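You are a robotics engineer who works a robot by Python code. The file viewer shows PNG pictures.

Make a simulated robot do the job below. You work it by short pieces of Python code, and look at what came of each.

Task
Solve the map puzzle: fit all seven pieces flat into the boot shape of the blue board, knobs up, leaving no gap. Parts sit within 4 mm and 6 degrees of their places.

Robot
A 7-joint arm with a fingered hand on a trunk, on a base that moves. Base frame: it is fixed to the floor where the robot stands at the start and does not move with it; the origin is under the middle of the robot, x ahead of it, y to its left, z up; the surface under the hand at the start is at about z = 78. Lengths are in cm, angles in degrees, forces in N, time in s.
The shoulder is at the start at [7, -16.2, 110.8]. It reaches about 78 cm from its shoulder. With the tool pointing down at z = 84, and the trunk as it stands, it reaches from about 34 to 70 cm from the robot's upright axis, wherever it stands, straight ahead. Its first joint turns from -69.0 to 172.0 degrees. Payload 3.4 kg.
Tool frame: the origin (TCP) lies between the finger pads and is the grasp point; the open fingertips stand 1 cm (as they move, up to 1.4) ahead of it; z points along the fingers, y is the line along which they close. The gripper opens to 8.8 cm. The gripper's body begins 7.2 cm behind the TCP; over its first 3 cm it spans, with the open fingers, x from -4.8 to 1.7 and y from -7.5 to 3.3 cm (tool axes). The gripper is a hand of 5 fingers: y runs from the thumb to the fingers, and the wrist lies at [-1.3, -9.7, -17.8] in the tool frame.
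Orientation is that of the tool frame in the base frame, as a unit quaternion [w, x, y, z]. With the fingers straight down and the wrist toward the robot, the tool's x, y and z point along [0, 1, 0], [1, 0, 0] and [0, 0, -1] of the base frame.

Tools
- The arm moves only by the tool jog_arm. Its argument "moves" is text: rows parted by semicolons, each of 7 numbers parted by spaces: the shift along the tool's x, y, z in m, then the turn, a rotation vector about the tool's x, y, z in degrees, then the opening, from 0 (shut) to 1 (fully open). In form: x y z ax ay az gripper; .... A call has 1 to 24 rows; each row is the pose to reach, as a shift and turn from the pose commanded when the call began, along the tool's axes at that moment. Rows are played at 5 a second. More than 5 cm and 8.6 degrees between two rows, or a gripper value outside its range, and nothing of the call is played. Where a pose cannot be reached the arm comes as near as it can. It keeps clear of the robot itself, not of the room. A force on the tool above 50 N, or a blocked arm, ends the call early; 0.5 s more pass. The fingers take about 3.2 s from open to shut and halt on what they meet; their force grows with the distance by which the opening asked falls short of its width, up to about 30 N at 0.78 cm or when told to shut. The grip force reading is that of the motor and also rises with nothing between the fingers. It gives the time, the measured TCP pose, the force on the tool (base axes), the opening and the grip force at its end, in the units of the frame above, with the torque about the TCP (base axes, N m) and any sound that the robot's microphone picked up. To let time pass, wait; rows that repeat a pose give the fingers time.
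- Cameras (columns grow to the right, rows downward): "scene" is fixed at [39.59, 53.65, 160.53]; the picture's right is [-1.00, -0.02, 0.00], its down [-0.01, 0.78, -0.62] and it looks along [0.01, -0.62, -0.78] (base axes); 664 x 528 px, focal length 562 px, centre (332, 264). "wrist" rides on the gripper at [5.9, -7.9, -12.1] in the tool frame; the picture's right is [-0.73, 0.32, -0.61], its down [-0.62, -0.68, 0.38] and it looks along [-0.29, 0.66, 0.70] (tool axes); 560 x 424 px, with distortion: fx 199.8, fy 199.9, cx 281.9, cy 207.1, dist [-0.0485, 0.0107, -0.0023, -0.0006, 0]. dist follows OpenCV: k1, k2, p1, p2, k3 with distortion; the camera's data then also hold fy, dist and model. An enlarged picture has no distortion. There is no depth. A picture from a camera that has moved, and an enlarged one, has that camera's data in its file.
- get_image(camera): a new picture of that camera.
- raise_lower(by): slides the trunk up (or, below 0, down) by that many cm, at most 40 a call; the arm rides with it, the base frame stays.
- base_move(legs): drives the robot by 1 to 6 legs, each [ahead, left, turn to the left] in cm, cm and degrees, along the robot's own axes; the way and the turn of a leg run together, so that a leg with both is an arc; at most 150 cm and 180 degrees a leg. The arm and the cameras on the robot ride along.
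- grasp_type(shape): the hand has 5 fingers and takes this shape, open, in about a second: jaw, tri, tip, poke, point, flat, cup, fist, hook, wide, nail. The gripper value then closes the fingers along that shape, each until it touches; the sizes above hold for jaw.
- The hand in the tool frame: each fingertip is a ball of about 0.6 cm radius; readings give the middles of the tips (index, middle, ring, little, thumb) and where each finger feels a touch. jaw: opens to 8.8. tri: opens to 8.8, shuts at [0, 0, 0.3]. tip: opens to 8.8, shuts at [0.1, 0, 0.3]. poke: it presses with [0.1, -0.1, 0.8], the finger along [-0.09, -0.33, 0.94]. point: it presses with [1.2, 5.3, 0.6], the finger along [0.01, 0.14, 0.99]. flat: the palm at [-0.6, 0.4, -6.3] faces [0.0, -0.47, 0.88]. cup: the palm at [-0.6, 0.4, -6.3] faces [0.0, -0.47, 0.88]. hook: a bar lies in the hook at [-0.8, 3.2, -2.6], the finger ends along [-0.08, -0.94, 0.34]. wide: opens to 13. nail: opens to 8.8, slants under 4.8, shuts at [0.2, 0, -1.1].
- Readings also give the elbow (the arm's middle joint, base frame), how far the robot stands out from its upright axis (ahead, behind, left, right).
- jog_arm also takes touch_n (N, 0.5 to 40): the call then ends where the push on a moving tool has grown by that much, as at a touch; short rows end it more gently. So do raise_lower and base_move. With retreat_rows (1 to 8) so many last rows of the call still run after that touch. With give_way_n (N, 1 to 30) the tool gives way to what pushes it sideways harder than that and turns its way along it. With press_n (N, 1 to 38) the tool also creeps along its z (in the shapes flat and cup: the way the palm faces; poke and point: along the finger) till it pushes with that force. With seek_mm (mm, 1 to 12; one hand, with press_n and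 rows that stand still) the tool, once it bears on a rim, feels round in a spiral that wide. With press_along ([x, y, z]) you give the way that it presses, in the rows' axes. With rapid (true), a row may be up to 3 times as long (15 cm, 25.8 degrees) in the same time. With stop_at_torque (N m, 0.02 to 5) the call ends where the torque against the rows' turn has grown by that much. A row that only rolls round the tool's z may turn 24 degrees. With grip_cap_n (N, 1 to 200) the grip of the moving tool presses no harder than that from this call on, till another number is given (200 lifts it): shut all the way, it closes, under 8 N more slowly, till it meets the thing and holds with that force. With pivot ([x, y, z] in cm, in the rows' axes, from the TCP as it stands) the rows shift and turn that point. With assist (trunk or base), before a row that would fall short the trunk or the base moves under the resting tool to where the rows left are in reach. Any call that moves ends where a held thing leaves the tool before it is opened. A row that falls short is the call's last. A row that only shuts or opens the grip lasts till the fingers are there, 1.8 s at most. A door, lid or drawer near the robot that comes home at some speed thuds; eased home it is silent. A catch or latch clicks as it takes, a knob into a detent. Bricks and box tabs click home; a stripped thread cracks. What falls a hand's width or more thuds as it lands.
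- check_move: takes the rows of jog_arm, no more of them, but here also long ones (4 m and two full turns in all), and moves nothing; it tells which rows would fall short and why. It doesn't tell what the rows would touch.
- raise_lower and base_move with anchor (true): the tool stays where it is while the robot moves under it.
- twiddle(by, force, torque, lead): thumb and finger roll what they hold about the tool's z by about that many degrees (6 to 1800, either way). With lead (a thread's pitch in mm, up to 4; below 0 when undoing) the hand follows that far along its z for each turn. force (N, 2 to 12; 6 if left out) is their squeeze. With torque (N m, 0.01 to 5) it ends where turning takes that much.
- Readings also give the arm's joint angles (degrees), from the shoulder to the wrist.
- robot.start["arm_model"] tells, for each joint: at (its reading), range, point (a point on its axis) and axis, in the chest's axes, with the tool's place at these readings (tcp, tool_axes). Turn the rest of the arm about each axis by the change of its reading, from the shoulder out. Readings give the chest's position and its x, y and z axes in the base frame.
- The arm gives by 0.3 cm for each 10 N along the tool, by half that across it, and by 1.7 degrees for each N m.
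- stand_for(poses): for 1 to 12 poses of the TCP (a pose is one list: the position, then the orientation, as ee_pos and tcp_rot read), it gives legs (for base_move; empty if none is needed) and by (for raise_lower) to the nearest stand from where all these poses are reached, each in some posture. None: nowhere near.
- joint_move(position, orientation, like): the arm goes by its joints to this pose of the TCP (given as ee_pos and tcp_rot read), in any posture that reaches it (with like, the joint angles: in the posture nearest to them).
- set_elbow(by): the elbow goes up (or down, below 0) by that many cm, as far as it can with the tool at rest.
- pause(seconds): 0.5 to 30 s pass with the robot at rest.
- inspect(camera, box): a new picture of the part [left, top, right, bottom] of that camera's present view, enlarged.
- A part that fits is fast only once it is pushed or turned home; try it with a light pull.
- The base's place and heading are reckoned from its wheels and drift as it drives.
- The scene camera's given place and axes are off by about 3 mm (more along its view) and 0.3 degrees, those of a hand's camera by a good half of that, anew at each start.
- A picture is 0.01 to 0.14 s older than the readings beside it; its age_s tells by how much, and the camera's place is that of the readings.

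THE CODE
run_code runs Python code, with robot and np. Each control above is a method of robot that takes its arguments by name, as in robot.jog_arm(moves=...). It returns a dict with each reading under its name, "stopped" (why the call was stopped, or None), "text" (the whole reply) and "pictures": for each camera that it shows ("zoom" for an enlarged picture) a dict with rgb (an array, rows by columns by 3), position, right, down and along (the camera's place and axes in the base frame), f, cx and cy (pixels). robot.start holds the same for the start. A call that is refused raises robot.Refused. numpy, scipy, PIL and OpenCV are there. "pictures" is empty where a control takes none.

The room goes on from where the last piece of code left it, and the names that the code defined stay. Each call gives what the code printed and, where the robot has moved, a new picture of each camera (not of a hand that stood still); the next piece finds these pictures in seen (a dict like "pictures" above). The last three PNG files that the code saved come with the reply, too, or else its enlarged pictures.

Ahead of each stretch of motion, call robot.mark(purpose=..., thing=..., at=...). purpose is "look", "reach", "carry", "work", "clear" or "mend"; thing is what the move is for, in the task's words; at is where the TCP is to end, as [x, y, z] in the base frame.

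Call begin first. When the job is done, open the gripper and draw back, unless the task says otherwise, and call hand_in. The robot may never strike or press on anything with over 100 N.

Request:
begin()

```text
The code runs in /workdir/runs/start0.
time: 0.0
ee_pos: [44.42, -31.91, 102.0]
tcp_rot: [0.0, 0.707, 0.707, 0.0]
contact_force: [0.3, 0.2, 0.0]
moment: [0.01, 0.01, 0.01]
gripper_width: 8.75
grip_force: 0.1
shape: jaw
fingertips: [[0.56, 4.88, 0.18], [-1.0, 5.01, 0.32], [-2.33, 5.0, -0.09], [-3.7, 4.8, -1.57], [-0.01, -5.06, 0.06]]
joint angles: [73.0, 80.8, -51.2, 119.9, 75.9, -81.1, 37.4]
elbow: [14.48, -46.24, 110.51]
trunk travel left (down, up): [-59.4, 34.6]
robot x, y, heading: [0.29, 0.1, 0.2]
stands out: [50.9, 26.1, 26.1, 53.4]
chest position: [-0.02, -0.25, 110.84]
chest axes: [[1.0, 0.0, -0.0001], [0.0, 1.0, 0.0023], [0.0001, -0.0023, 1.0]]
at 0 s; pictures: scene, wrist
```

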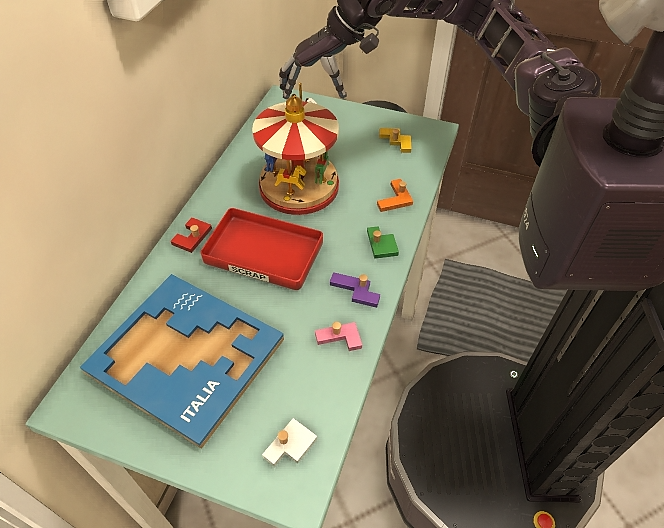

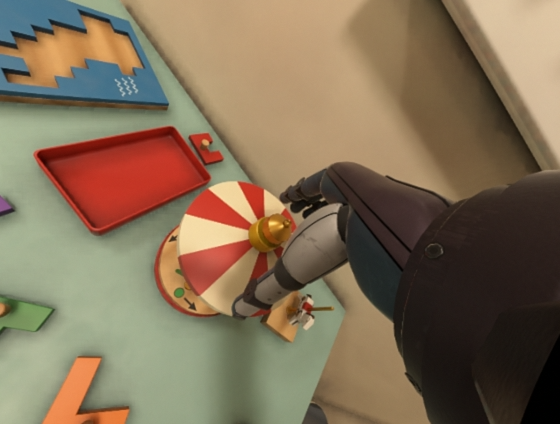

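```python
print(robot.start.keys())
print(robot.start['arm_model'])
for k,v in robot.start['pictures'].items():
    print(k,{a:b for a,b in v.items() if a!='rgb'})
r=robot.inspect(camera='scene',box=[70,265,295,455])
print(r['text'])
z=r['pictures']['zoom']
print({a:b for a,b in z.items() if a!='rgb'}, z['rgb'].shape)
zb=z
```

```text
dict_keys(['stopped', 'text', 'time', 'ee_pos', 'tcp_rot', 'contact_force', 'moment', 'gripper_width', 'grip_force', 'shape', 'fingertips', 'joint angles', 'elbow', 'trunk travel left (down, up)', 'robot x, y, heading', 'stands out', 'chest position', 'chest axes', 'pictures', 'arm_model'])
{'at': [72.96, 80.79, -51.18, 119.89, 75.94, -81.06, 37.36], 'range': [[-66.0, 170.0], [-23.0, 147.0], [-147.0, 147.0], [2.0, 144.0], [-164.0, 164.0], [-81.0, 81.0], [-172.0, 172.0]], 'point': [[6.98, -9.26, 0.02], [6.98, -15.92, 0.04], [8.4, -25.07, -0.38], [14.33, -46.06, -0.28], [22.03, -43.3, 3.04], [34.83, -32.64, 9.19], [38.14, -32.65, 4.8]], 'axis': [[0.0, -1.0, 0.0023], [-0.2929, -0.0022, -0.9561], [0.153, -0.9872, -0.0446], [-0.3635, -0.0982, 0.9264], [0.7205, 0.6007, 0.3464], [0.4845, -0.7935, 0.3682], [0.602, -0.003, -0.7985]], 'slides': [False, False, False, False, False, False, False], 'tcp': [44.52, -31.44, -8.6], 'tool_axes': [[0.0, 1.0, -0.0037], [1.0, 0.0, 0.0002], [0.0002, -0.0037, -1.0]]}
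scene {'position': array([ 39.59,  53.65, 160.53]), 'right': array([-0.9999, -0.0153,  0.    ]), 'down': array([-0.012 ,  0.7813, -0.624 ]), 'along': array([ 0.0096, -0.6239, -0.7814]), 'f': 562.5, 'cx': 332.0, 'cy': 264.0, 'age_s': 0.106}
wrist {'position': array([ 36.61, -25.99, 114.02]), 'right': array([ 0.3249, -0.7262,  0.6058]), 'down': array([-0.6817, -0.6239, -0.3822]), 'along': array([ 0.6555, -0.2888, -0.6978]), 'f': 199.8, 'cx': 281.9, 'cy': 207.1, 'fy': 199.9, 'dist': array([-0.0485,  0.0107, -0.0023, -0.0006,  0.    ]), 'model': 'radial', 'age_s': 0.108}
2.78 times; it has an f, cx and cy of its own
{'position': array([ 39.59,  53.65, 160.53]), 'right': array([-0.9999, -0.0153,  0.    ]), 'down': array([-0.012 ,  0.7813, -0.624 ]), 'along': array([ 0.0096, -0.6239, -0.7814]), 'f': 1563.2, 'cx': 747.5, 'cy': -2.8, 'age_s': 0.121} (528, 664, 3)
at 0 s; pictures: 002_zoom.png
```

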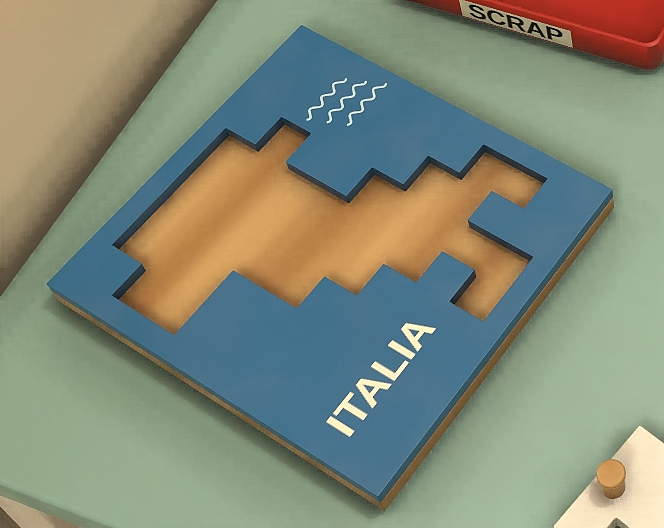

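```python
from PIL import Image, ImageDraw
import cv2
cent={'yellow':(396,139),'orange':(395,195),'green':(382,241),'purple':(355,290),'pink':(339,335),'white':(290,441),'red':(191,233)}
Z={}
for k,(u,v) in cent.items():
    Z[k]=robot.inspect(camera='scene',box=[u-55,v-44,u+55,v+44])['pictures']['zoom']
def mont(ims,cols):
    h,w=ims[0].shape[:2]
    rows=(len(ims)+cols-1)//cols
    M=np.zeros((rows*h,cols*w,3),np.uint8)
    for i,im in enumerate(ims):
        M[(i//cols)*h:(i//cols+1)*h,(i%cols)*w:(i%cols+1)*w]=im
    return M
ks=list(cent)
Image.fromarray(mont([Z[k]['rgb'] for k in ks[:4]],2)).save('a.png')
Image.fromarray(mont([Z[k]['rgb'] for k in ks[4:]],2)).save('b.png')
for k in ks: print(k,Z[k]['f'],Z[k]['cx'],Z[k]['cy'])
```

```text
yellow 3375.1 -52.0 1014.0
orange 3375.1 -46.0 678.0
green 3375.1 32.0 402.0
purple 3375.1 194.0 108.0
pink 3375.1 290.0 -162.0
white 3375.1 584.0 -798.0
red 3375.1 1178.0 450.0
at 0 s; pictures: a.png, b.png
```

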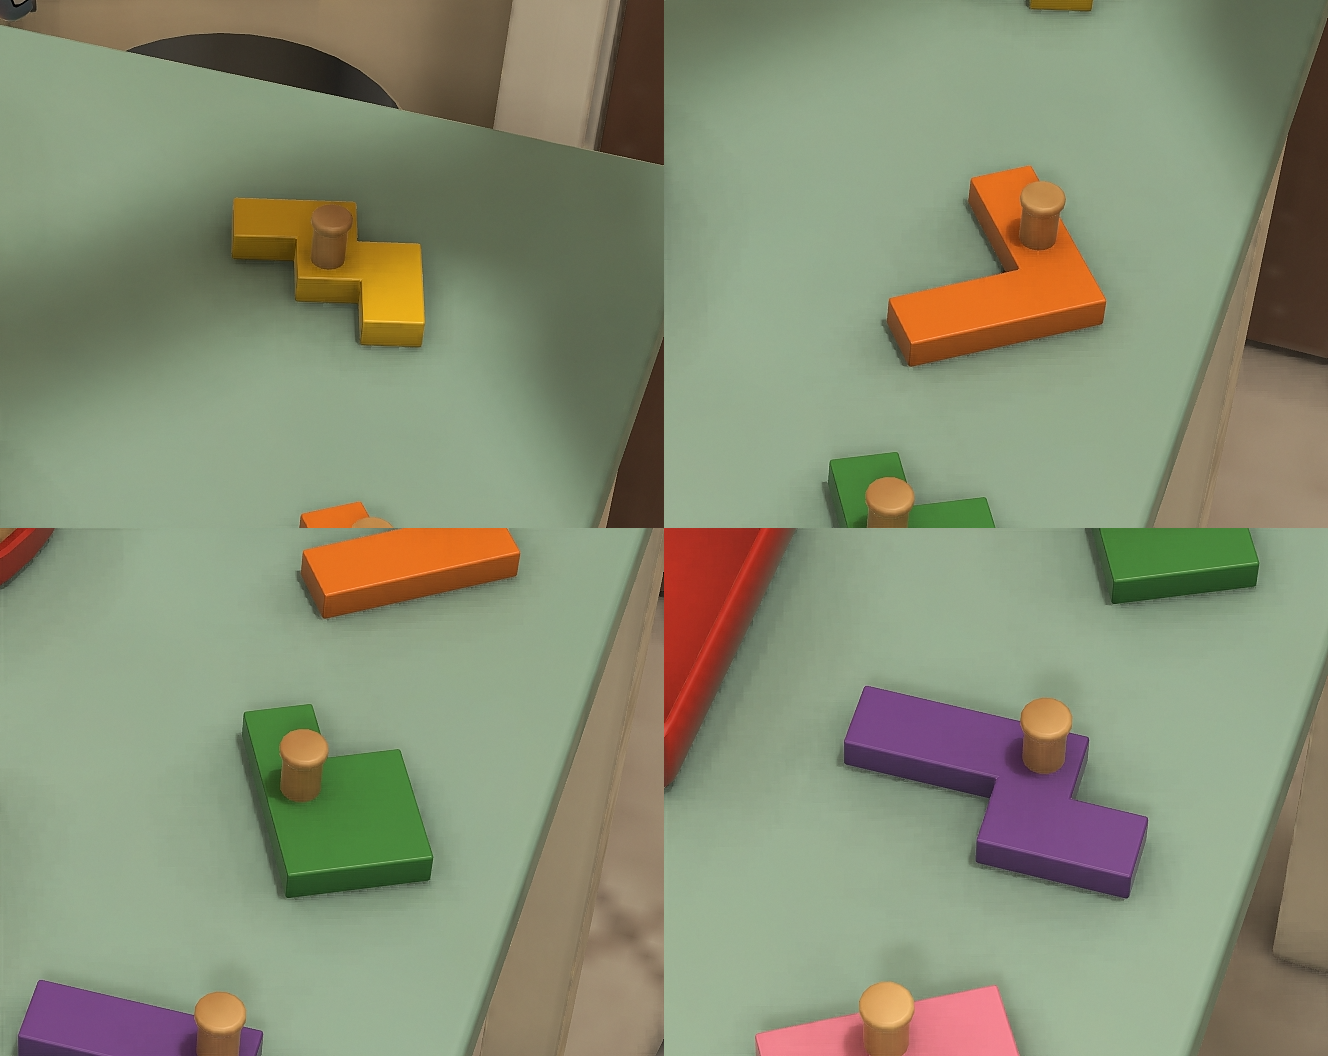

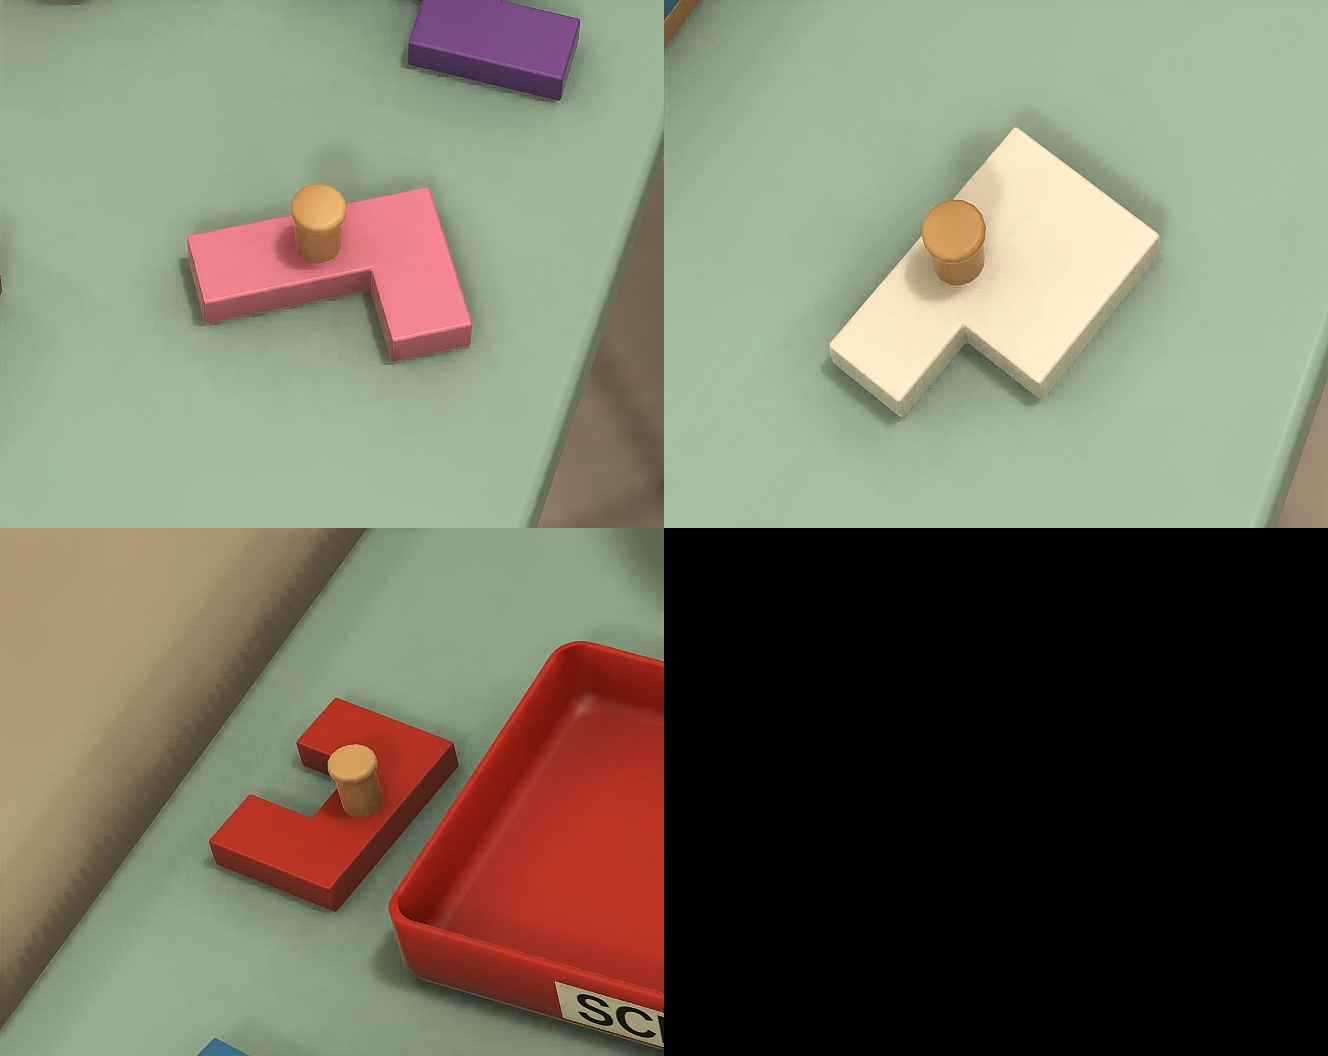

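```python
def proj(cam,P):
    P=np.asarray(P,float)
    d=P-cam['position']
    x=d@cam['right']; y=d@cam['down']; zz=d@cam['along']
    x=x/zz;y=y/zz
    if 'dist' in cam and cam.get('dist') is not None:
        k1,k2,p1,p2,k3=cam['dist']
        r2=x*x+y*y
        s=1+k1*r2+k2*r2**2+k3*r2**3
        x,y=x*s+2*p1*x*y+p2*(r2+2*x*x), y*s+p1*(r2+2*y*y)+2*p2*x*y
    return np.stack([cam['f']*x+cam['cx'],cam.get('fy',cam['f'])*y+cam['cy']],-1)
def ray(cam,uv):
    uv=np.asarray(uv,float).reshape(-1,2)
    if 'dist' in cam and cam.get('dist') is not None:
        K=np.array([[cam['f'],0,cam['cx']],[0,cam.get('fy',cam['f']),cam['cy']],[0,0,1]])
        n=cv2.undistortPointsIter(uv.reshape(-1,1,2),K,np.array(cam['dist']),None,None,(3,50,1e-9)).reshape(-1,2)
    else:
        n=np.stack([(uv[:,0]-cam['cx'])/cam['f'],(uv[:,1]-cam['cy'])/cam.get('fy',cam['f'])],-1)
    return n[:,:1]*cam['right']+n[:,1:]*cam['down']+cam['along']
def bp(cam,uv,z):
    d=ray(cam,uv)
    t=(z-cam['position'][2])/d[:,2]
    return cam['position']+d*t[:,None]
def ortho(cam,c,half,z,s=30,ang=0,grid=True):
    # picture up = +x(rot ang), picture left = +y
    n=int(2*half*s)
    u,v=np.meshgrid(np.arange(n),np.arange(n))
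    a=(n/2-v-0.5)/s; b=(n/2-u-0.5)/s
    ca,sa=np.cos(np.radians(ang)),np.sin(np.radians(ang))
    P=np.stack([c[0]+a*ca-b*sa,c[1]+a*sa+b*ca,np.full(a.shape,z)],-1)
    uv=proj(cam,P).astype(np.float32)-0.5
    return cv2.remap(cam['rgb'],uv[...,0],uv[...,1],cv2.INTER_LINEAR)
sc=robot.start['pictures']['scene']
Image.fromarray(ortho(sc,(45,0),60,78,s=9)).save('top.png')
C0={k:bp(sc,cent[k],79)[0] for k in ks}
print(C0)
Image.fromarray(mont([ortho(Z[k],C0[k],6,79,s=30) for k in ks],4)).save('pieces.png')
cb=bp(zb,[(330,270)],80)[0]; print(cb)
Image.fromarray(ortho(zb,cb,18,80,s=28)).save('board.png')
```

```text
{'yellow': array([ 26.71487305, -47.73561488,  79.        ]), 'orange': array([ 27.91705304, -29.79976637,  79.        ]), 'green': array([ 31.09176083, -17.23647269,  79.        ]), 'purple': array([36.38617993, -5.55849003, 79.        ]), 'pink': array([39.17694223,  3.84336047, 79.        ]), 'white': array([46.30110394, 22.22142433, 79.        ]), 'red': array([ 68.06538476, -18.72437116,  79.        ])}
[64.424728    9.91904786 80.        ]
at 0 s; pictures: top.png, pieces.png, board.png
```

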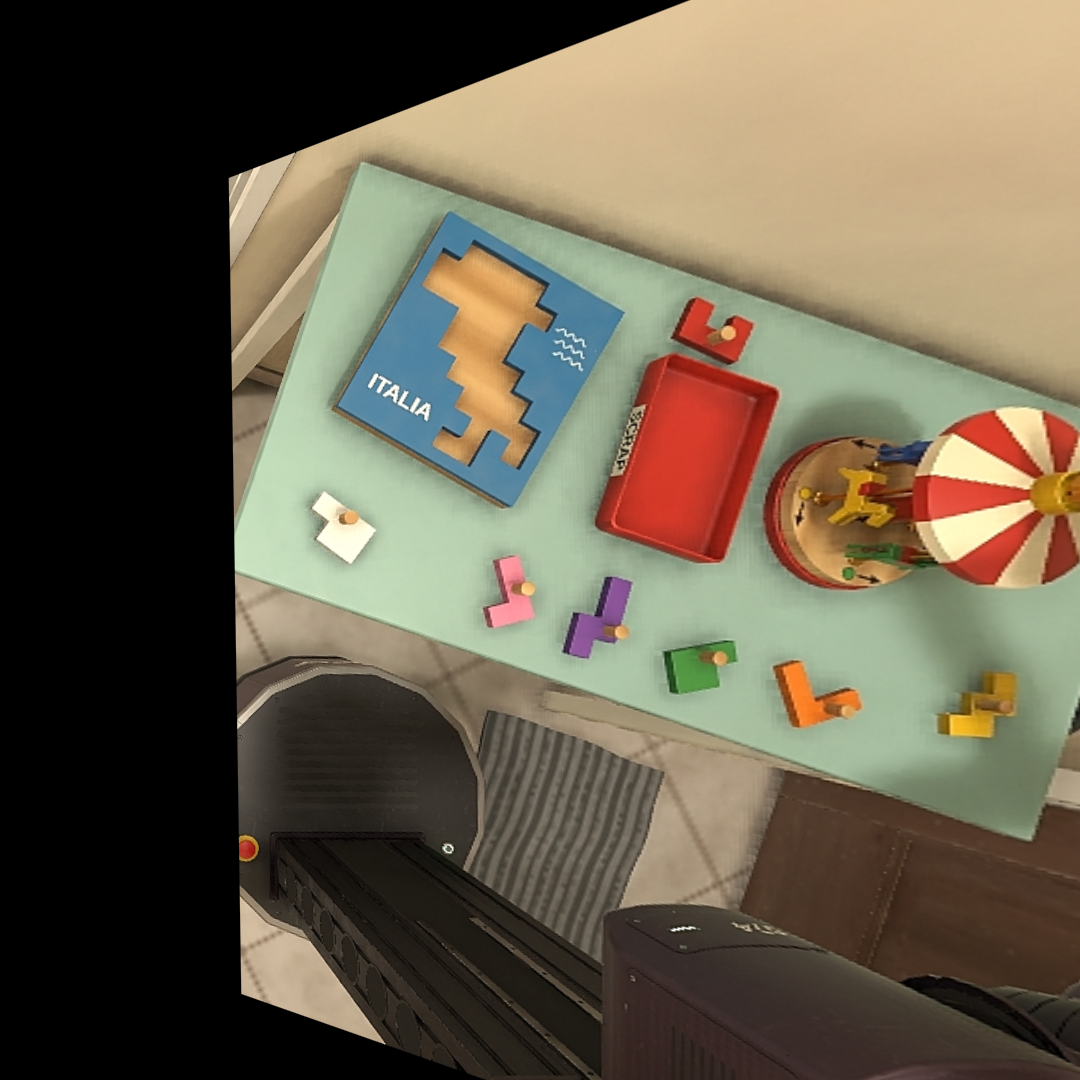

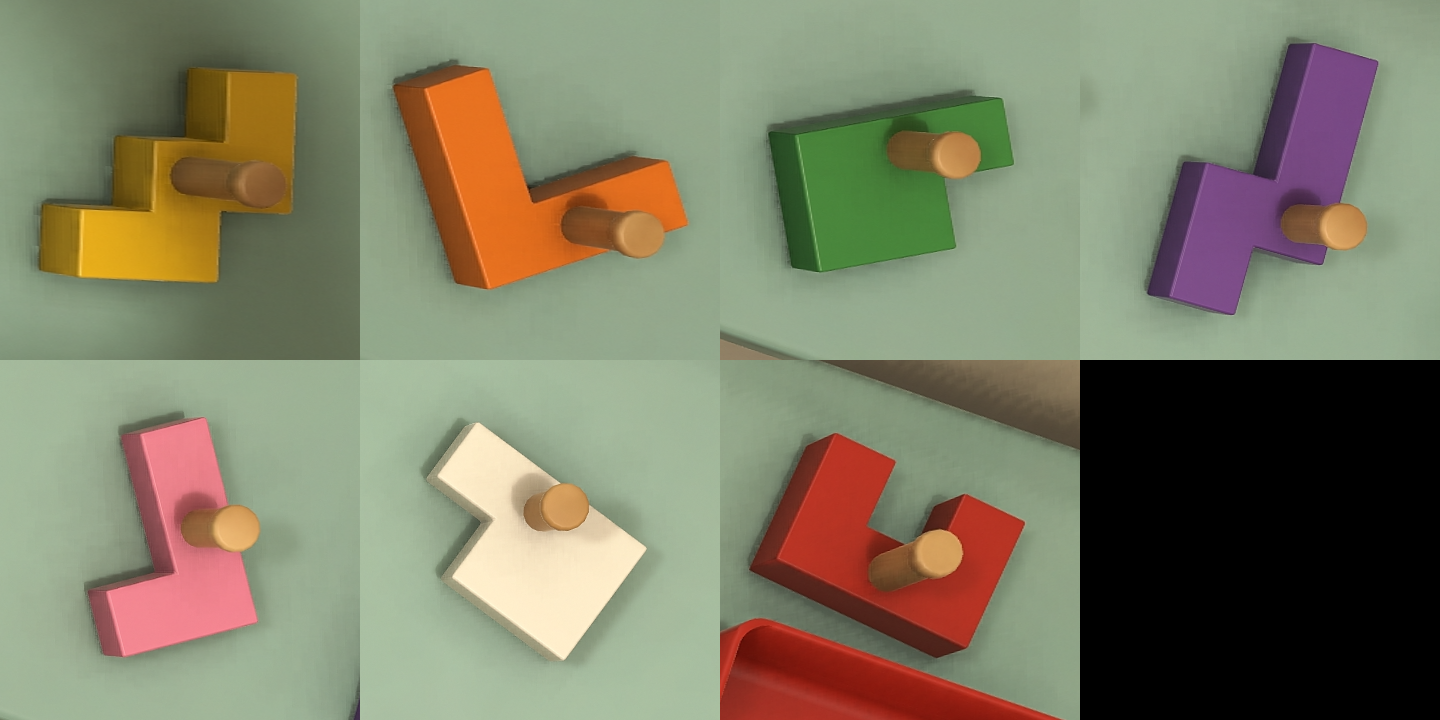

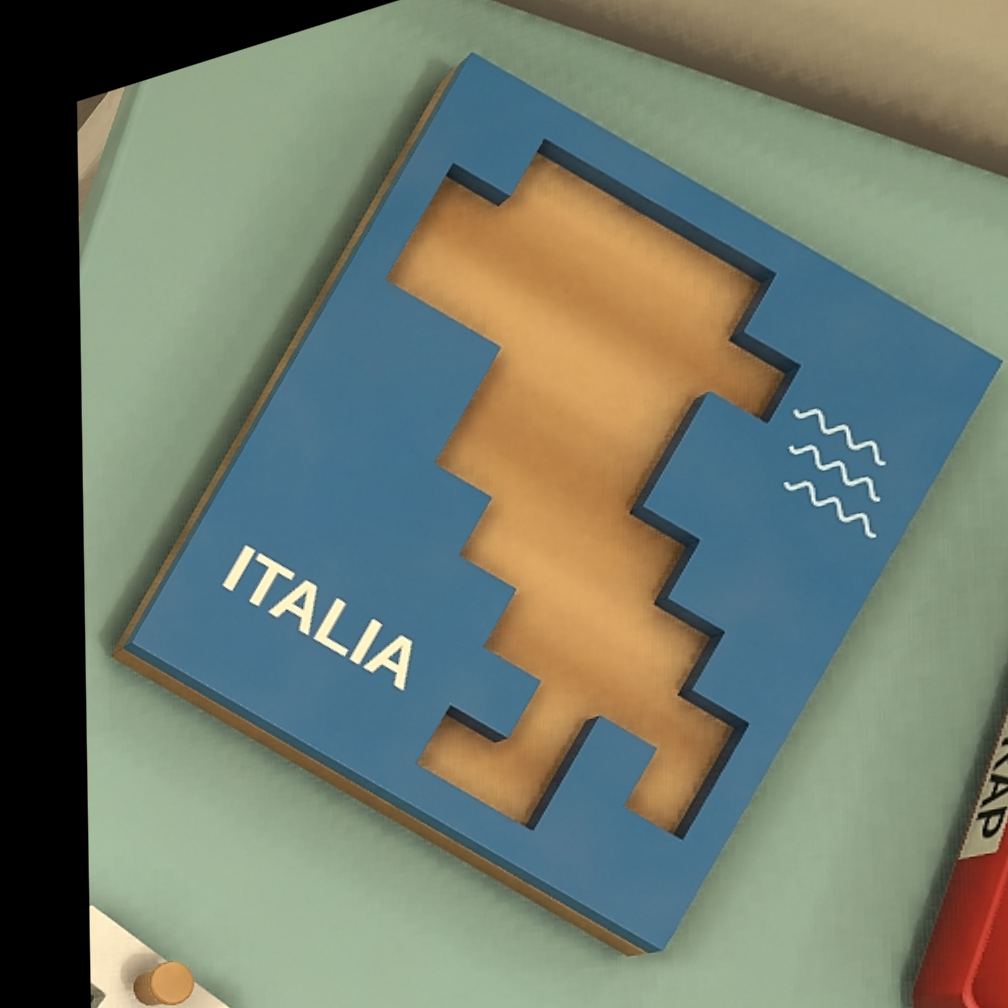

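```python
rows={0:range(1,5),1:range(0,6),2:range(0,5),3:range(2,5),4:range(2,6),5:range(3,7),6:range(4,8),7:[5,7],8:[4,5]}
cells={(c,r) for r,cs in rows.items() for c in cs}
shapes={'yellow':([(2,0),(2,1),(1,1),(1,2),(0,2)],(1,1)),
'orange':([(0,0),(0,1),(0,2),(1,2),(2,2)],(1,2)),
'green':([(0,0),(1,0),(2,0),(0,1),(1,1)],(1,0)),
'purple':([(1,0),(1,1),(1,2),(0,2),(0,3)],(1,2)),
'pink':([(1,0),(1,1),(1,2),(0,2)],(1,1)),
'white':([(0,0),(1,0),(2,0),(1,1),(2,1)],(1,0)),
'red':([(0,0),(0,1),(1,1),(2,1),(2,0)],(1,1))}
rel={k:[(c-kn[0],r-kn[1]) for c,r in s] for k,(s,kn) in shapes.items()}
def rotc(cs,n):
    for _ in range(n): cs=[(r,-c) for c,r in cs]   # CCW as seen from above (col right,row down)
    return cs
sols=[]
def solve(free,left,cur):
    if not free: sols.append(dict(cur)); return
    t=min(free,key=lambda p:(p[1],p[0]))
    for k in left:
        for n in range(4):
            cs=rotc(rel[k],n)
            a=min(cs,key=lambda p:(p[1],p[0]))
            o=(t[0]-a[0],t[1]-a[1])
            pl={(c+o[0],r+o[1]) for c,r in cs}
            if pl<=free:
                cur[k]=(o,n); solve(free-pl,[x for x in left if x!=k],cur); del cur[k]
solve(cells,ks,{})
for s in sols:
    print(s)
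    g=[[' .']*8 for _ in range(9)]
    for k,(o,n) in s.items():
        for c,r in rotc(rel[k],n): g[r+o[1]][c+o[0]]=k[:2].upper() if (c,r)==(0,0) else k[:2]
    print('\n'.join(' '.join(x) for x in g))
ZB=[robot.inspect(camera='scene',box=[u-55,v-44,u+55,v+44])['pictures']['zoom'] for u,v in [(135,348),(230,348),(180,310),(185,410)]]
Image.fromarray(mont([z['rgb'] for z in ZB],2)).save('a.png')
zc=robot.inspect(camera='scene',box=[230,40,400,220])['pictures']['zoom']
Image.fromarray(zc['rgb']).save('c.png')
```

```text
{'white': ((1, 1), 3), 'orange': ((2, 1), 3), 'purple': ((3, 3), 0), 'pink': ((4, 2), 2), 'green': ((4, 4), 0), 'yellow': ((6, 6), 1), 'red': ((5, 7), 1)}
 . wh or or or  .  .  .
wh WH OR pu pi pi  .  .
wh wh or pu PI  .  .  .
 .  . pu PU pi  .  .  .
 .  . pu gr GR gr  .  .
 .  .  . gr gr ye ye  .
 .  .  .  . re re YE ye
 .  .  .  .  . RE  . ye
 .  .  .  . re re  .  .
at 0 s; pictures: a.png, c.png
```

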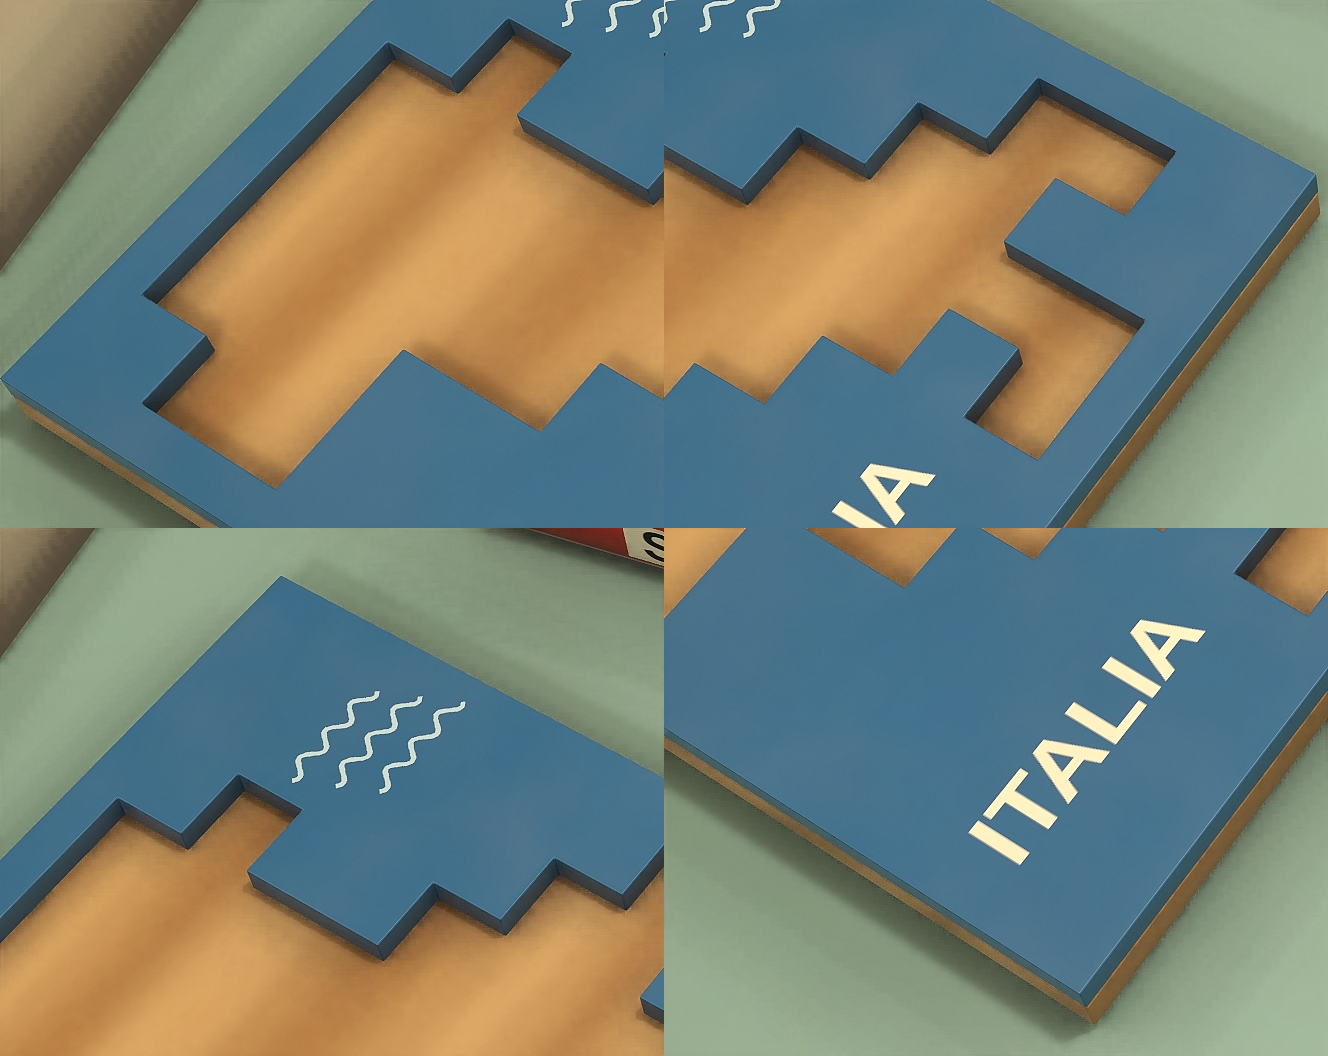

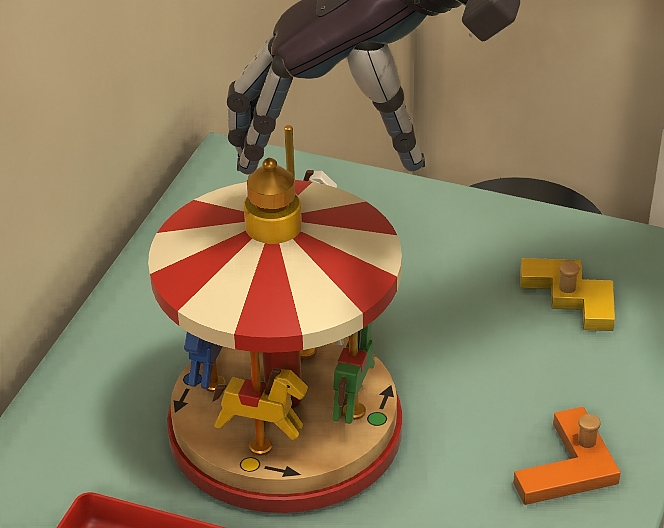

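```python
from scipy.optimize import least_squares
from scipy.spatial.transform import Rotation as Rot, Slerp
from scipy import ndimage as ndi
def outline(cs):
    # polygon in (col,row) with cell centres at integer coords; returns verts and outward offset dirs
    E={}
    S=set(cs)
    for c,r in cs:
        if (c,r-1) not in S: E[(c-.5,r-.5)]=(c+.5,r-.5)
        if (c+1,r) not in S: E[(c+.5,r-.5)]=(c+.5,r+.5)
        if (c,r+1) not in S: E[(c+.5,r+.5)]=(c-.5,r+.5)
        if (c-1,r) not in S: E[(c-.5,r+.5)]=(c-.5,r-.5)
    p=min(E,key=lambda p:(p[1],p[0])); L=[p]
    while E[L[-1]]!=p: L.append(E[L[-1]])
    L=np.array(L); V=[];N=[]
    for i in range(len(L)):
        a=L[i]-L[i-1]; b=L[(i+1)%len(L)]-L[i]
        if not np.allclose(a,b):
            V.append(L[i]); N.append(np.array([a[1],-a[0]])+np.array([b[1],-b[0]]))
    return np.array(V),np.array(N)
def toW(cr,x,y,th,z):
    # (col,row) cm -> base; at th=0 col=-y,row=-x
    cr=np.asarray(cr,float).reshape(-1,2)
    a=-cr[:,1]; b=-cr[:,0]
    c,s=np.cos(np.radians(th)),np.sin(np.radians(th))
    return np.stack([x+a*c-b*s,y+a*s+b*c,np.full(len(a),z)],-1)
BV,BN=outline(list(cells))
print(BV+0.5)
# manual corners
man0={(1,0):(143,295),(5,0):(388,42),(5,1):(453,77),(6,1):(509,19),(6,2):(572,53),(5,2):(517,116),(5,4):(649,188),(1,1):(206,335),(0,1):(143,404),(0,3):(276,489),(2,3):(403,349),(2,5):(541,431),(3,5):(600,363)}
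man1={(5,4):(743,188),(6,4):(798,127),(6,5):(865,163),(7,5):(919,102),(7,6):(987,138),(8,6):(1038,78),(8,8):(1176,151),(7,8):(1126,215),(7,7):(1056,178),(6,7):(1004,242),(6,9):(1145,320),(4,9):(1038,459),(4,8):(965,417),(5,8):(1019,348),(5,7):(949,309),(4,7):(893,376),(4,6):(823,336),(3,6):(765,404),(3,5):(694,363)}
def bcorn(p,zt):
    return toW(BV*p[3]+BN*p[4],p[0],p[1],p[2],zt)
idx={tuple((v+.5).astype(int)):i for i,v in enumerate(BV)}
def res(p,zt):
    W=bcorn(p,zt); o=[]
    for k,uv in man0.items(): o+=list(proj(ZB[0],W[idx[k]])-np.array(uv)-.5)
    for k,uv in man1.items(): o+=list(proj(ZB[1],W[idx[k]])-np.array(uv)+[664,0]-.5)
    return np.array(o)
for zt in (79,79.4,80):
    s=least_squares(res,[75,14,-30,2.35,0],args=(zt,)); print(zt,s.x,np.std(s.fun))
def vlen(cam,top,bot,zt):
    P=bp(cam,top,zt)[0]
    s=least_squares(lambda h:proj(cam,P-[0,0,h[0]])-np.array(bot),[1.]); return s.x[0],s.fun
print('recess',vlen(ZB[1],(743-664,188),(747-664,204),79.4),vlen(ZB[1],(987-664,138),(990-664,154),79.4))
print('board',vlen(ZB[3],(1084-664,992-528),(1094-664,1024-528),79.4),vlen(ZB[1],(1316-664,174),(1319-664,213),79.4))
print('pink',vlen(Z['pink'],(392,340),(393,361),79),'orange',vlen(Z['orange'],(910-664,342),(910-664,366),79))
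w=robot.start['pictures']['wrist']
zw=robot.inspect(camera='wrist',box=[0,0,240,182])['pictures']['zoom']
print({a:b for a,b in zw.items() if a!='rgb'})
zw2=robot.inspect(camera='wrist',box=[0,270,200,424])['pictures']['zoom']
zw3=robot.inspect(camera='wrist',box=[150,170,360,350])['pictures']['zoom']
```

```text
[[1. 0.]
 [5. 0.]
 [5. 1.]
 [6. 1.]
 [6. 2.]
 [5. 2.]
 [5. 4.]
 [6. 4.]
 [6. 5.]
 [7. 5.]
 [7. 6.]
 [8. 6.]
 [8. 8.]
 [7. 8.]
 [7. 7.]
 [6. 7.]
 [6. 9.]
 [4. 9.]
 [4. 8.]
 [5. 8.]
 [5. 7.]
 [4. 7.]
 [4. 6.]
 [3. 6.]
 [3. 5.]
 [2. 5.]
 [2. 3.]
 [0. 3.]
 [0. 1.]
 [1. 1.]]
79 [ 7.74495833e+01  9.57537700e+00 -3.00387211e+01  2.42809190e+00
  8.12200382e-03] 0.770077332778959
79.4 [ 7.72638378e+01  9.79161457e+00 -3.00387211e+01  2.41617927e+00
  8.08215679e-03] 0.77007733270991
80 [ 7.69852195e+01  1.01159709e+01 -3.00387211e+01  2.39831032e+00
  8.02238458e-03] 0.77007733276571
recess (np.float64(0.8216190240223579), array([ 1.61553559, -0.61654198])) (np.float64(0.8306812184969619), array([ 0.98229504, -0.26334606]))
board (np.float64(1.9847198539200386), array([ 4.41145889, -2.16377755])) (np.float64(2.0881600917686494), array([ 1.7666218 , -0.22628281]))
pink (np.float64(1.1428476305836572), array([-2.11323353, -0.09814168])) orange (np.float64(1.1418518213663689), array([-2.442017  , -0.23511571]))
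{'position': array([ 36.62, -26.01, 113.98]), 'right': array([ 0.3252, -0.7266,  0.6052]), 'down': array([-0.6816, -0.6237, -0.3826]), 'along': array([ 0.6555, -0.2881, -0.6981]), 'f': 438.2, 'cx': 651.9, 'cy': 474.8, 'age_s': 0.124}
at 0 s; pictures: 015_zoom.png, 016_zoom.png, 017_zoom.png
```

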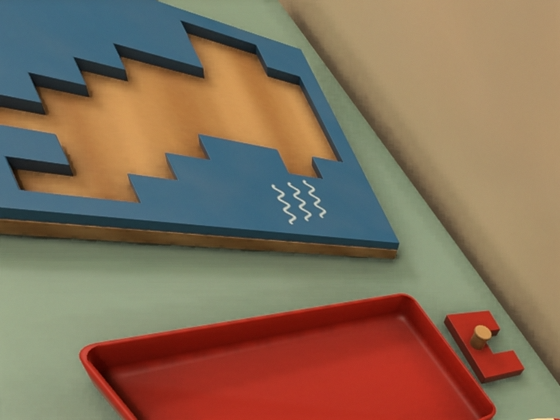

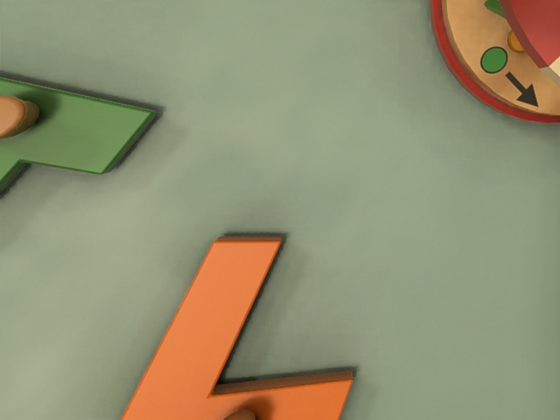

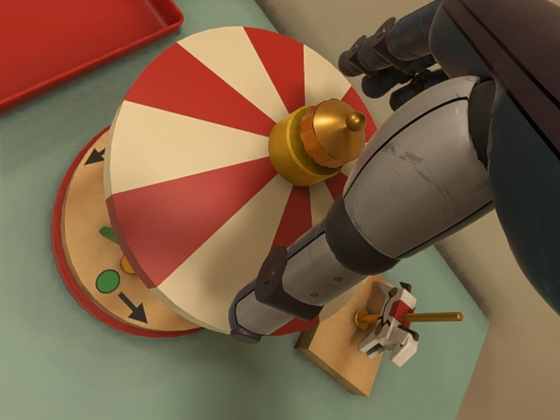

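```python
np.set_printoptions(precision=3,suppress=True,linewidth=160)
PO={k:outline(rel[k]) for k in ks}
CELL=2.4
def ppoly(k,x,y,th,z,gap=0.1,cell=CELL):
    V,N=PO[k]; return toW(V*cell-N*gap,x,y,th,z)
def sample(img,uv):
    return np.stack([ndi.map_coordinates(img[...,c].astype(float),[uv[...,1]-.5,uv[...,0]-.5],order=1,mode='nearest') for c in range(3)],-1)
manp={'yellow':[(234,198),(356,202),(421,244),(424,322),(362,320),(361,280),(297,278),(297,238),(233,235)],
'orange':[(971-664,179),(1031-664,166),(1106-664,299),(910-664,342),(889-664,298),(1018-664,269)],
'green':[(244,712-528),(311,704-528),(401,749-528),(433,856-528),(287,874-528)],
'purple':[(866-664,686-528),(1089-664,737-528),(1071-664,799-528),(1148-664,817-528),(1131-664,876-528),(977-664,840-528),(997-664,777-528),(845-664,741-528)],
'pink':[(187,237),(428,187),(472,324),(392,340),(371,267),(204,302)],
'white':[(1016-664,127),(1159-664,235),(1039-664,383),(967-664,326),(899-664,402),(830-664,347)],
'red':[(336,698-528),(454,742-528),(331,889-528),(209,842-528),(250,794-528),(312,817-528),(297,743-528)]}
init={'yellow':(26.9,-47.9,-1),'orange':(26.4,-31.3,19),'green':(32.1,-17.6,10),'purple':(35,-7,-16),'pink':(39.6,3.1,14),'white':(47.2,22,-36),'red':(67,-18.5,-25)}
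PP={}
for k in ks:
    W=bp(Z[k],np.array(manp[k])+.5,79.2)
    M=ppoly(k,*init[k],79.2)
    j=[np.argmin(np.linalg.norm(M-w_,axis=1)) for w_ in W]
    s=least_squares(lambda p:(ppoly(k,*p[:3],79.2,p[3],p[4])[j]-W)[:,:2].ravel(),list(init[k])+[.1,2.4])
    s2=least_squares(lambda p:(ppoly(k,*p[:3],79.2,p[3])[j]-W)[:,:2].ravel(),list(init[k])+[.1])
    print(k,s.x,np.std(s.fun),s2.x)
    PP[k]=s2.x[:3]
def circ(x,y,z,r,n=40):
    a=np.linspace(0,2*np.pi,n,endpoint=False); return np.stack([x+r*np.cos(a),y+r*np.sin(a),np.full(n,z)],-1)
def draw(cam,polys,col=(0,255,255),img=None,up=1):
    im=(cam['rgb'] if img is None else img).copy()
    if up!=1 and img is None: im=cv2.resize(im,None,fx=up,fy=up,interpolation=cv2.INTER_CUBIC)
    im=np.ascontiguousarray(im)
    for P in polys:
        uv=proj(cam,P)*up-.5
        cv2.polylines(im,[np.round(uv*16).astype(np.int32)],True,col,1,cv2.LINE_AA,4)
    return im
ims=[]
for k in ks:
    x,y,th=PP[k]
    im=draw(Z[k],[ppoly(k,x,y,th,79.2),circ(x,y,79.2,.7),circ(x,y,81.4,.8)],up=2)
    c=proj(Z[k],[x,y,80])*2
    ims.append(im[int(c[1])-170:int(c[1])+170,int(c[0])-170:int(c[0])+170])
Image.fromarray(mont(ims,4)).save('a.png')
def tri(obs):
    A=np.zeros((3,3));b=np.zeros(3)
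    for cam,uv in obs:
        d=ray(cam,uv)[0]; d/=np.linalg.norm(d); M=np.eye(3)-np.outer(d,d); A+=M;b+=M@cam['position']
    P=np.linalg.solve(A,b); return P,[proj(c,P)-uv for c,uv in obs]
print('carousel top',tri([(zc,(270,163)),(zw3,(356,121))]))
print('pole',tri([(zc,(289,127)),(zw3,(460,317))]))
print('board corner',tri([(ZB[2],(281,576-528)),(zw,(399,242))]),bp(ZB[2],(281,48),80))
print('orange',tri([(Z['orange'],(971-664,179)),(zw2,(352,378))]),tri([(Z['orange'],(889-664,298)),(zw2,(281,239))]))
print('red knob',tri([(Z['red'],(352,762-528)),(zw,(483,333))]))
print('green',tri([(Z['green'],(287,874-528)),(zw2,(155,113))]))
BP=least_squares(res,[75,14,-30,2.35,0],args=(80,)).x
im=draw(w,[bcorn(BP,80)]+[ppoly(k,*PP[k],79.2) for k in ['red','green','orange','purple']],up=2)
Image.fromarray(im).save('b.png')
```

```text
yellow [ 26.886 -47.731  -2.088   0.043   2.351] 0.031868990500216236 [ 26.903 -47.716  -2.085   0.084]
orange [ 26.471 -30.848  17.628   0.055   2.346] 0.035512137078359575 [ 26.453 -30.881  17.625   0.108]
green [ 32.098 -17.223  10.03    0.064   2.364] 0.03275759285694779 [ 32.109 -17.226  10.003   0.103]
purple [ 34.932  -6.711 -15.406   0.074   2.382] 0.019767689194855234 [ 34.926  -6.719 -15.37    0.09 ]
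pink [39.585  3.328 14.458  0.092  2.4  ] 0.019008289260625706 [39.585  3.328 14.458  0.092]
white [ 47.177  22.257 -36.494   0.064   2.38 ] 0.025717724985237066 [ 47.182  22.258 -36.47    0.083]
red [ 66.873 -18.062 -24.87    0.053   2.363] 0.02322500808726964 [ 66.855 -18.061 -24.873   0.082]
carousel top (array([ 47.792, -32.596, 100.777]), [array([-1.006, -1.299]), array([-2.093,  0.866])])
pole (array([ 47.881, -49.414,  92.184]), [array([-1.143, -1.902]), array([-2.192,  0.636])])
board corner (array([69.463, -7.628, 80.446]), [array([-2.908, -1.999]), array([-1.013,  0.443])]) [[69.535 -7.893 80.   ]]
orange (array([ 28.816, -34.223,  78.718]), [array([-8.305,  1.9  ]), array([-4.881,  9.666])]) (array([ 31.938, -28.112,  78.945]), [array([-9.031,  0.967]), array([-6.29 ,  8.407])])
red knob (array([ 66.964, -18.125,  81.211]), [array([-2.547, -1.953]), array([-0.92 ,  0.445])])
green (array([ 32.943, -19.655,  71.9  ]), [array([-26.877,   0.537]), array([-20.721,  18.551])])
at 0 s; pictures: a.png, b.png
```

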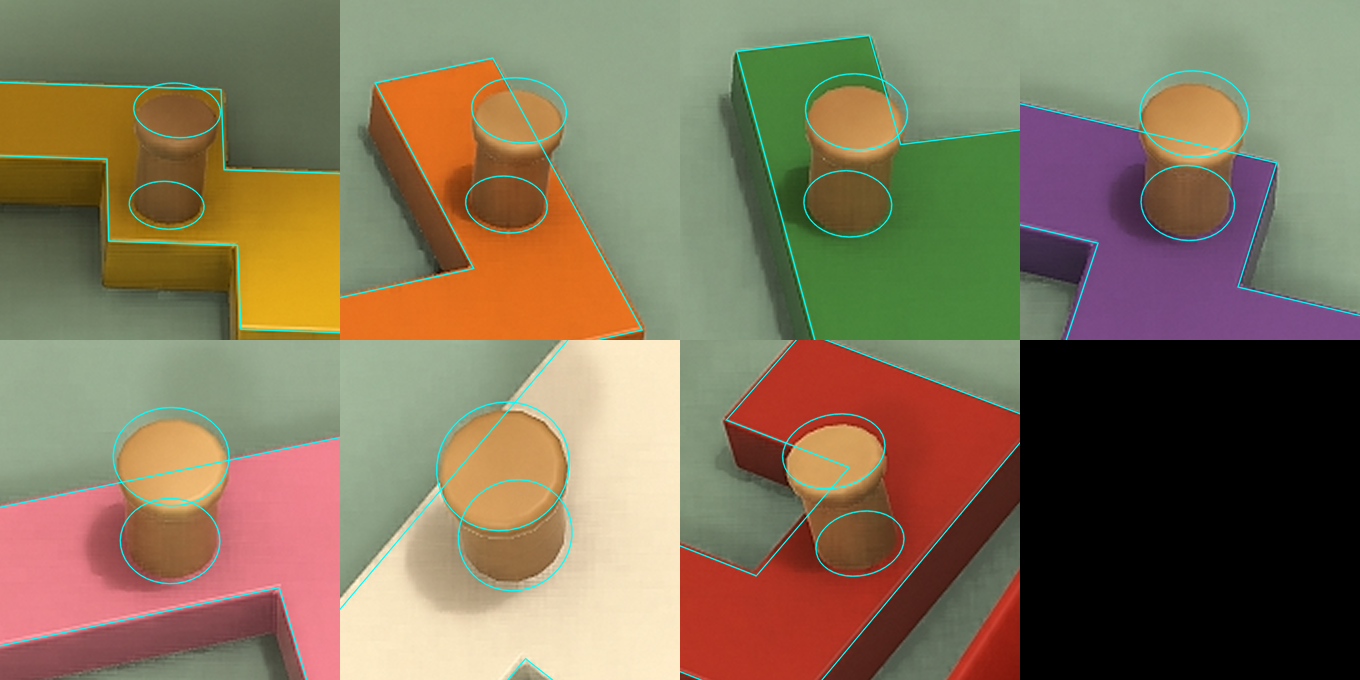

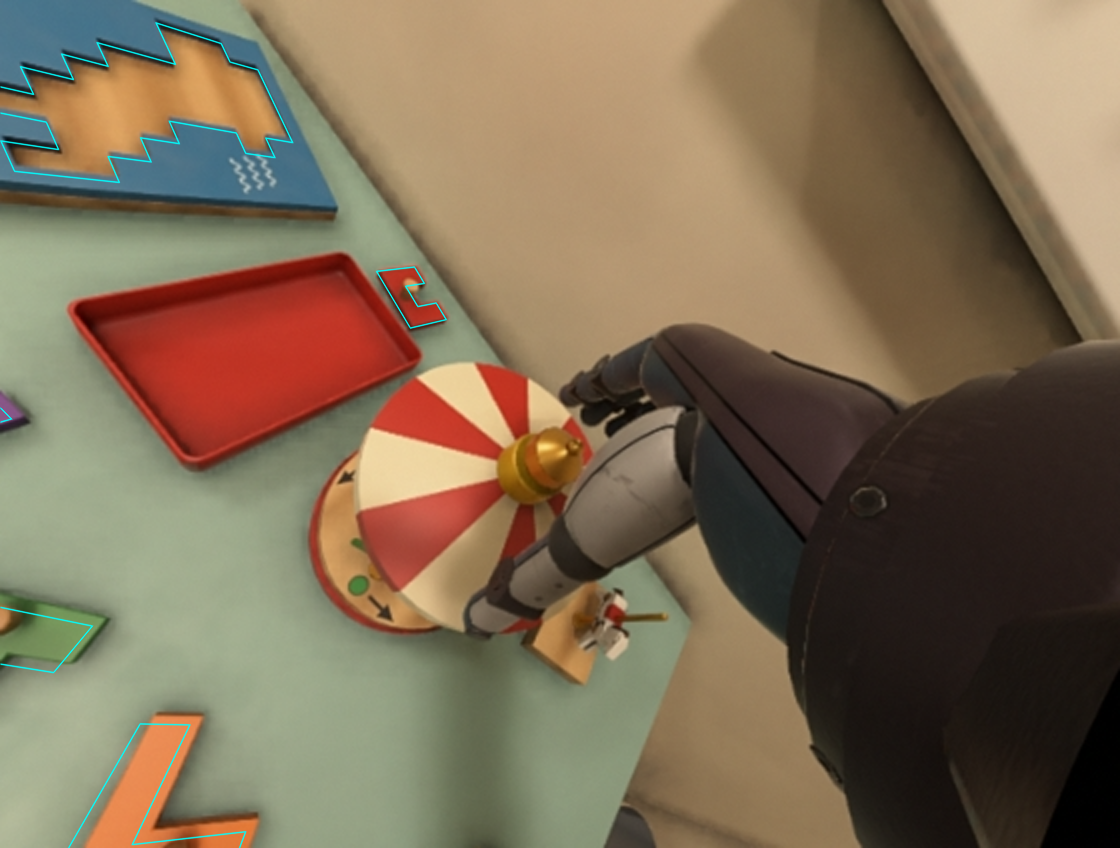

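```python
sol=sols[0]
def target(k,B=None):
    B=BP if B is None else B
    o,n=sol[k]; p=toW(np.array(o)*CELL,B[0],B[1],B[2],0)[0]
    return np.array([p[0],p[1],(B[2]+90*n+180)%360-180])
wrap=lambda a:(a+180)%360-180
for k in ks: print(k,PP[k],target(k),wrap(target(k)[2]-PP[k][2]))
def Rz(a): return Rot.from_euler('z',a,degrees=True).as_matrix()
R0=np.array([[0,1,0],[1,0,0],[0,0,-1.]])
def Rt(psi): return Rz(psi)@R0
def quat(R):
    q=Rot.from_matrix(R).as_quat(); return [q[3],q[0],q[1],q[2]]
def Rq(q): return Rot.from_quat([q[1],q[2],q[3],q[0]]).as_matrix()
for z_ in (90,95,100,105,110,115,120):
    print(z_,bp(sc,[(567,98),(600,178)],z_)[:,:2].ravel(),bp(sc,[(522,255),(540,289)],z_)[:,:2].ravel())
place_psi={'white':0,'orange':-40,'purple':20,'pink':90,'green':20,'yellow':30,'red':80}
poses=[]
for k in ks:
    t=target(k); d=wrap(t[2]-PP[k][2])
    poses.append([*PP[k][:2],80.7,*quat(Rt(place_psi[k]-d))])
    if k not in('green','purple'): poses.append([*t[:2],82,*quat(Rt(place_psi[k]))])
poses=[[float(x) for x in p] for p in poses]
r=robot.stand_for(poses=poses); print(r['text'])
zz=robot.inspect(camera='scene',box=[364,0,664,300])['pictures']['zoom']
zz2=robot.inspect(camera='scene',box=[264,228,664,528])['pictures']['zoom']
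zz3=robot.inspect(camera='scene',box=[260,0,420,120])['pictures']['zoom']
```

```text
yellow [ 26.903 -47.716  -2.085] [57.311  4.859 59.961] 62.046409154113746
orange [ 26.453 -30.881  17.625] [  72.505    7.162 -120.039] -137.66400348795884
green [ 32.109 -17.226  10.003] [ 63.869   6.611 -30.039] -40.04140100305028
purple [ 34.926  -6.719 -15.37 ] [ 67.148   7.487 -30.039] -14.669213029981023
pink [39.585  3.328 14.458] [ 68.024   4.208 149.961] 135.50325511612562
white [ 47.182  22.258 -36.47 ] [  73.706    9.24  -120.039] -83.56856017378057
red [ 66.855 -18.061 -24.873] [56.435  8.138 59.961] 84.83445899930246
90 [ -8.189 -48.01   -8.215 -23.526] [ 9.606 -5.008  8.151  1.8  ]
95 [ -4.802 -40.803  -4.826 -18.055] [11.731 -0.85  10.38   5.476]
100 [ -1.415 -33.596  -1.437 -12.584] [13.857  3.309 12.609  9.151]
105 [  1.972 -26.39    1.952  -7.113] [15.983  7.467 14.837 12.827]
110 [  5.36  -19.183   5.341  -1.642] [18.108 11.625 17.066 16.503]
115 [  8.747 -11.976   8.73    3.83 ] [20.234 15.784 19.295 20.179]
120 [12.134 -4.769 12.119  9.301] [22.359 19.942 21.524 23.854]
legs: [[7.5, 0.0, 0.0], [0.0, 0.0, 60.0]]
by: 20.0
at 0 s; pictures: scene, wrist, 019_zoom.png, 020_zoom.png, 021_zoom.png
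```

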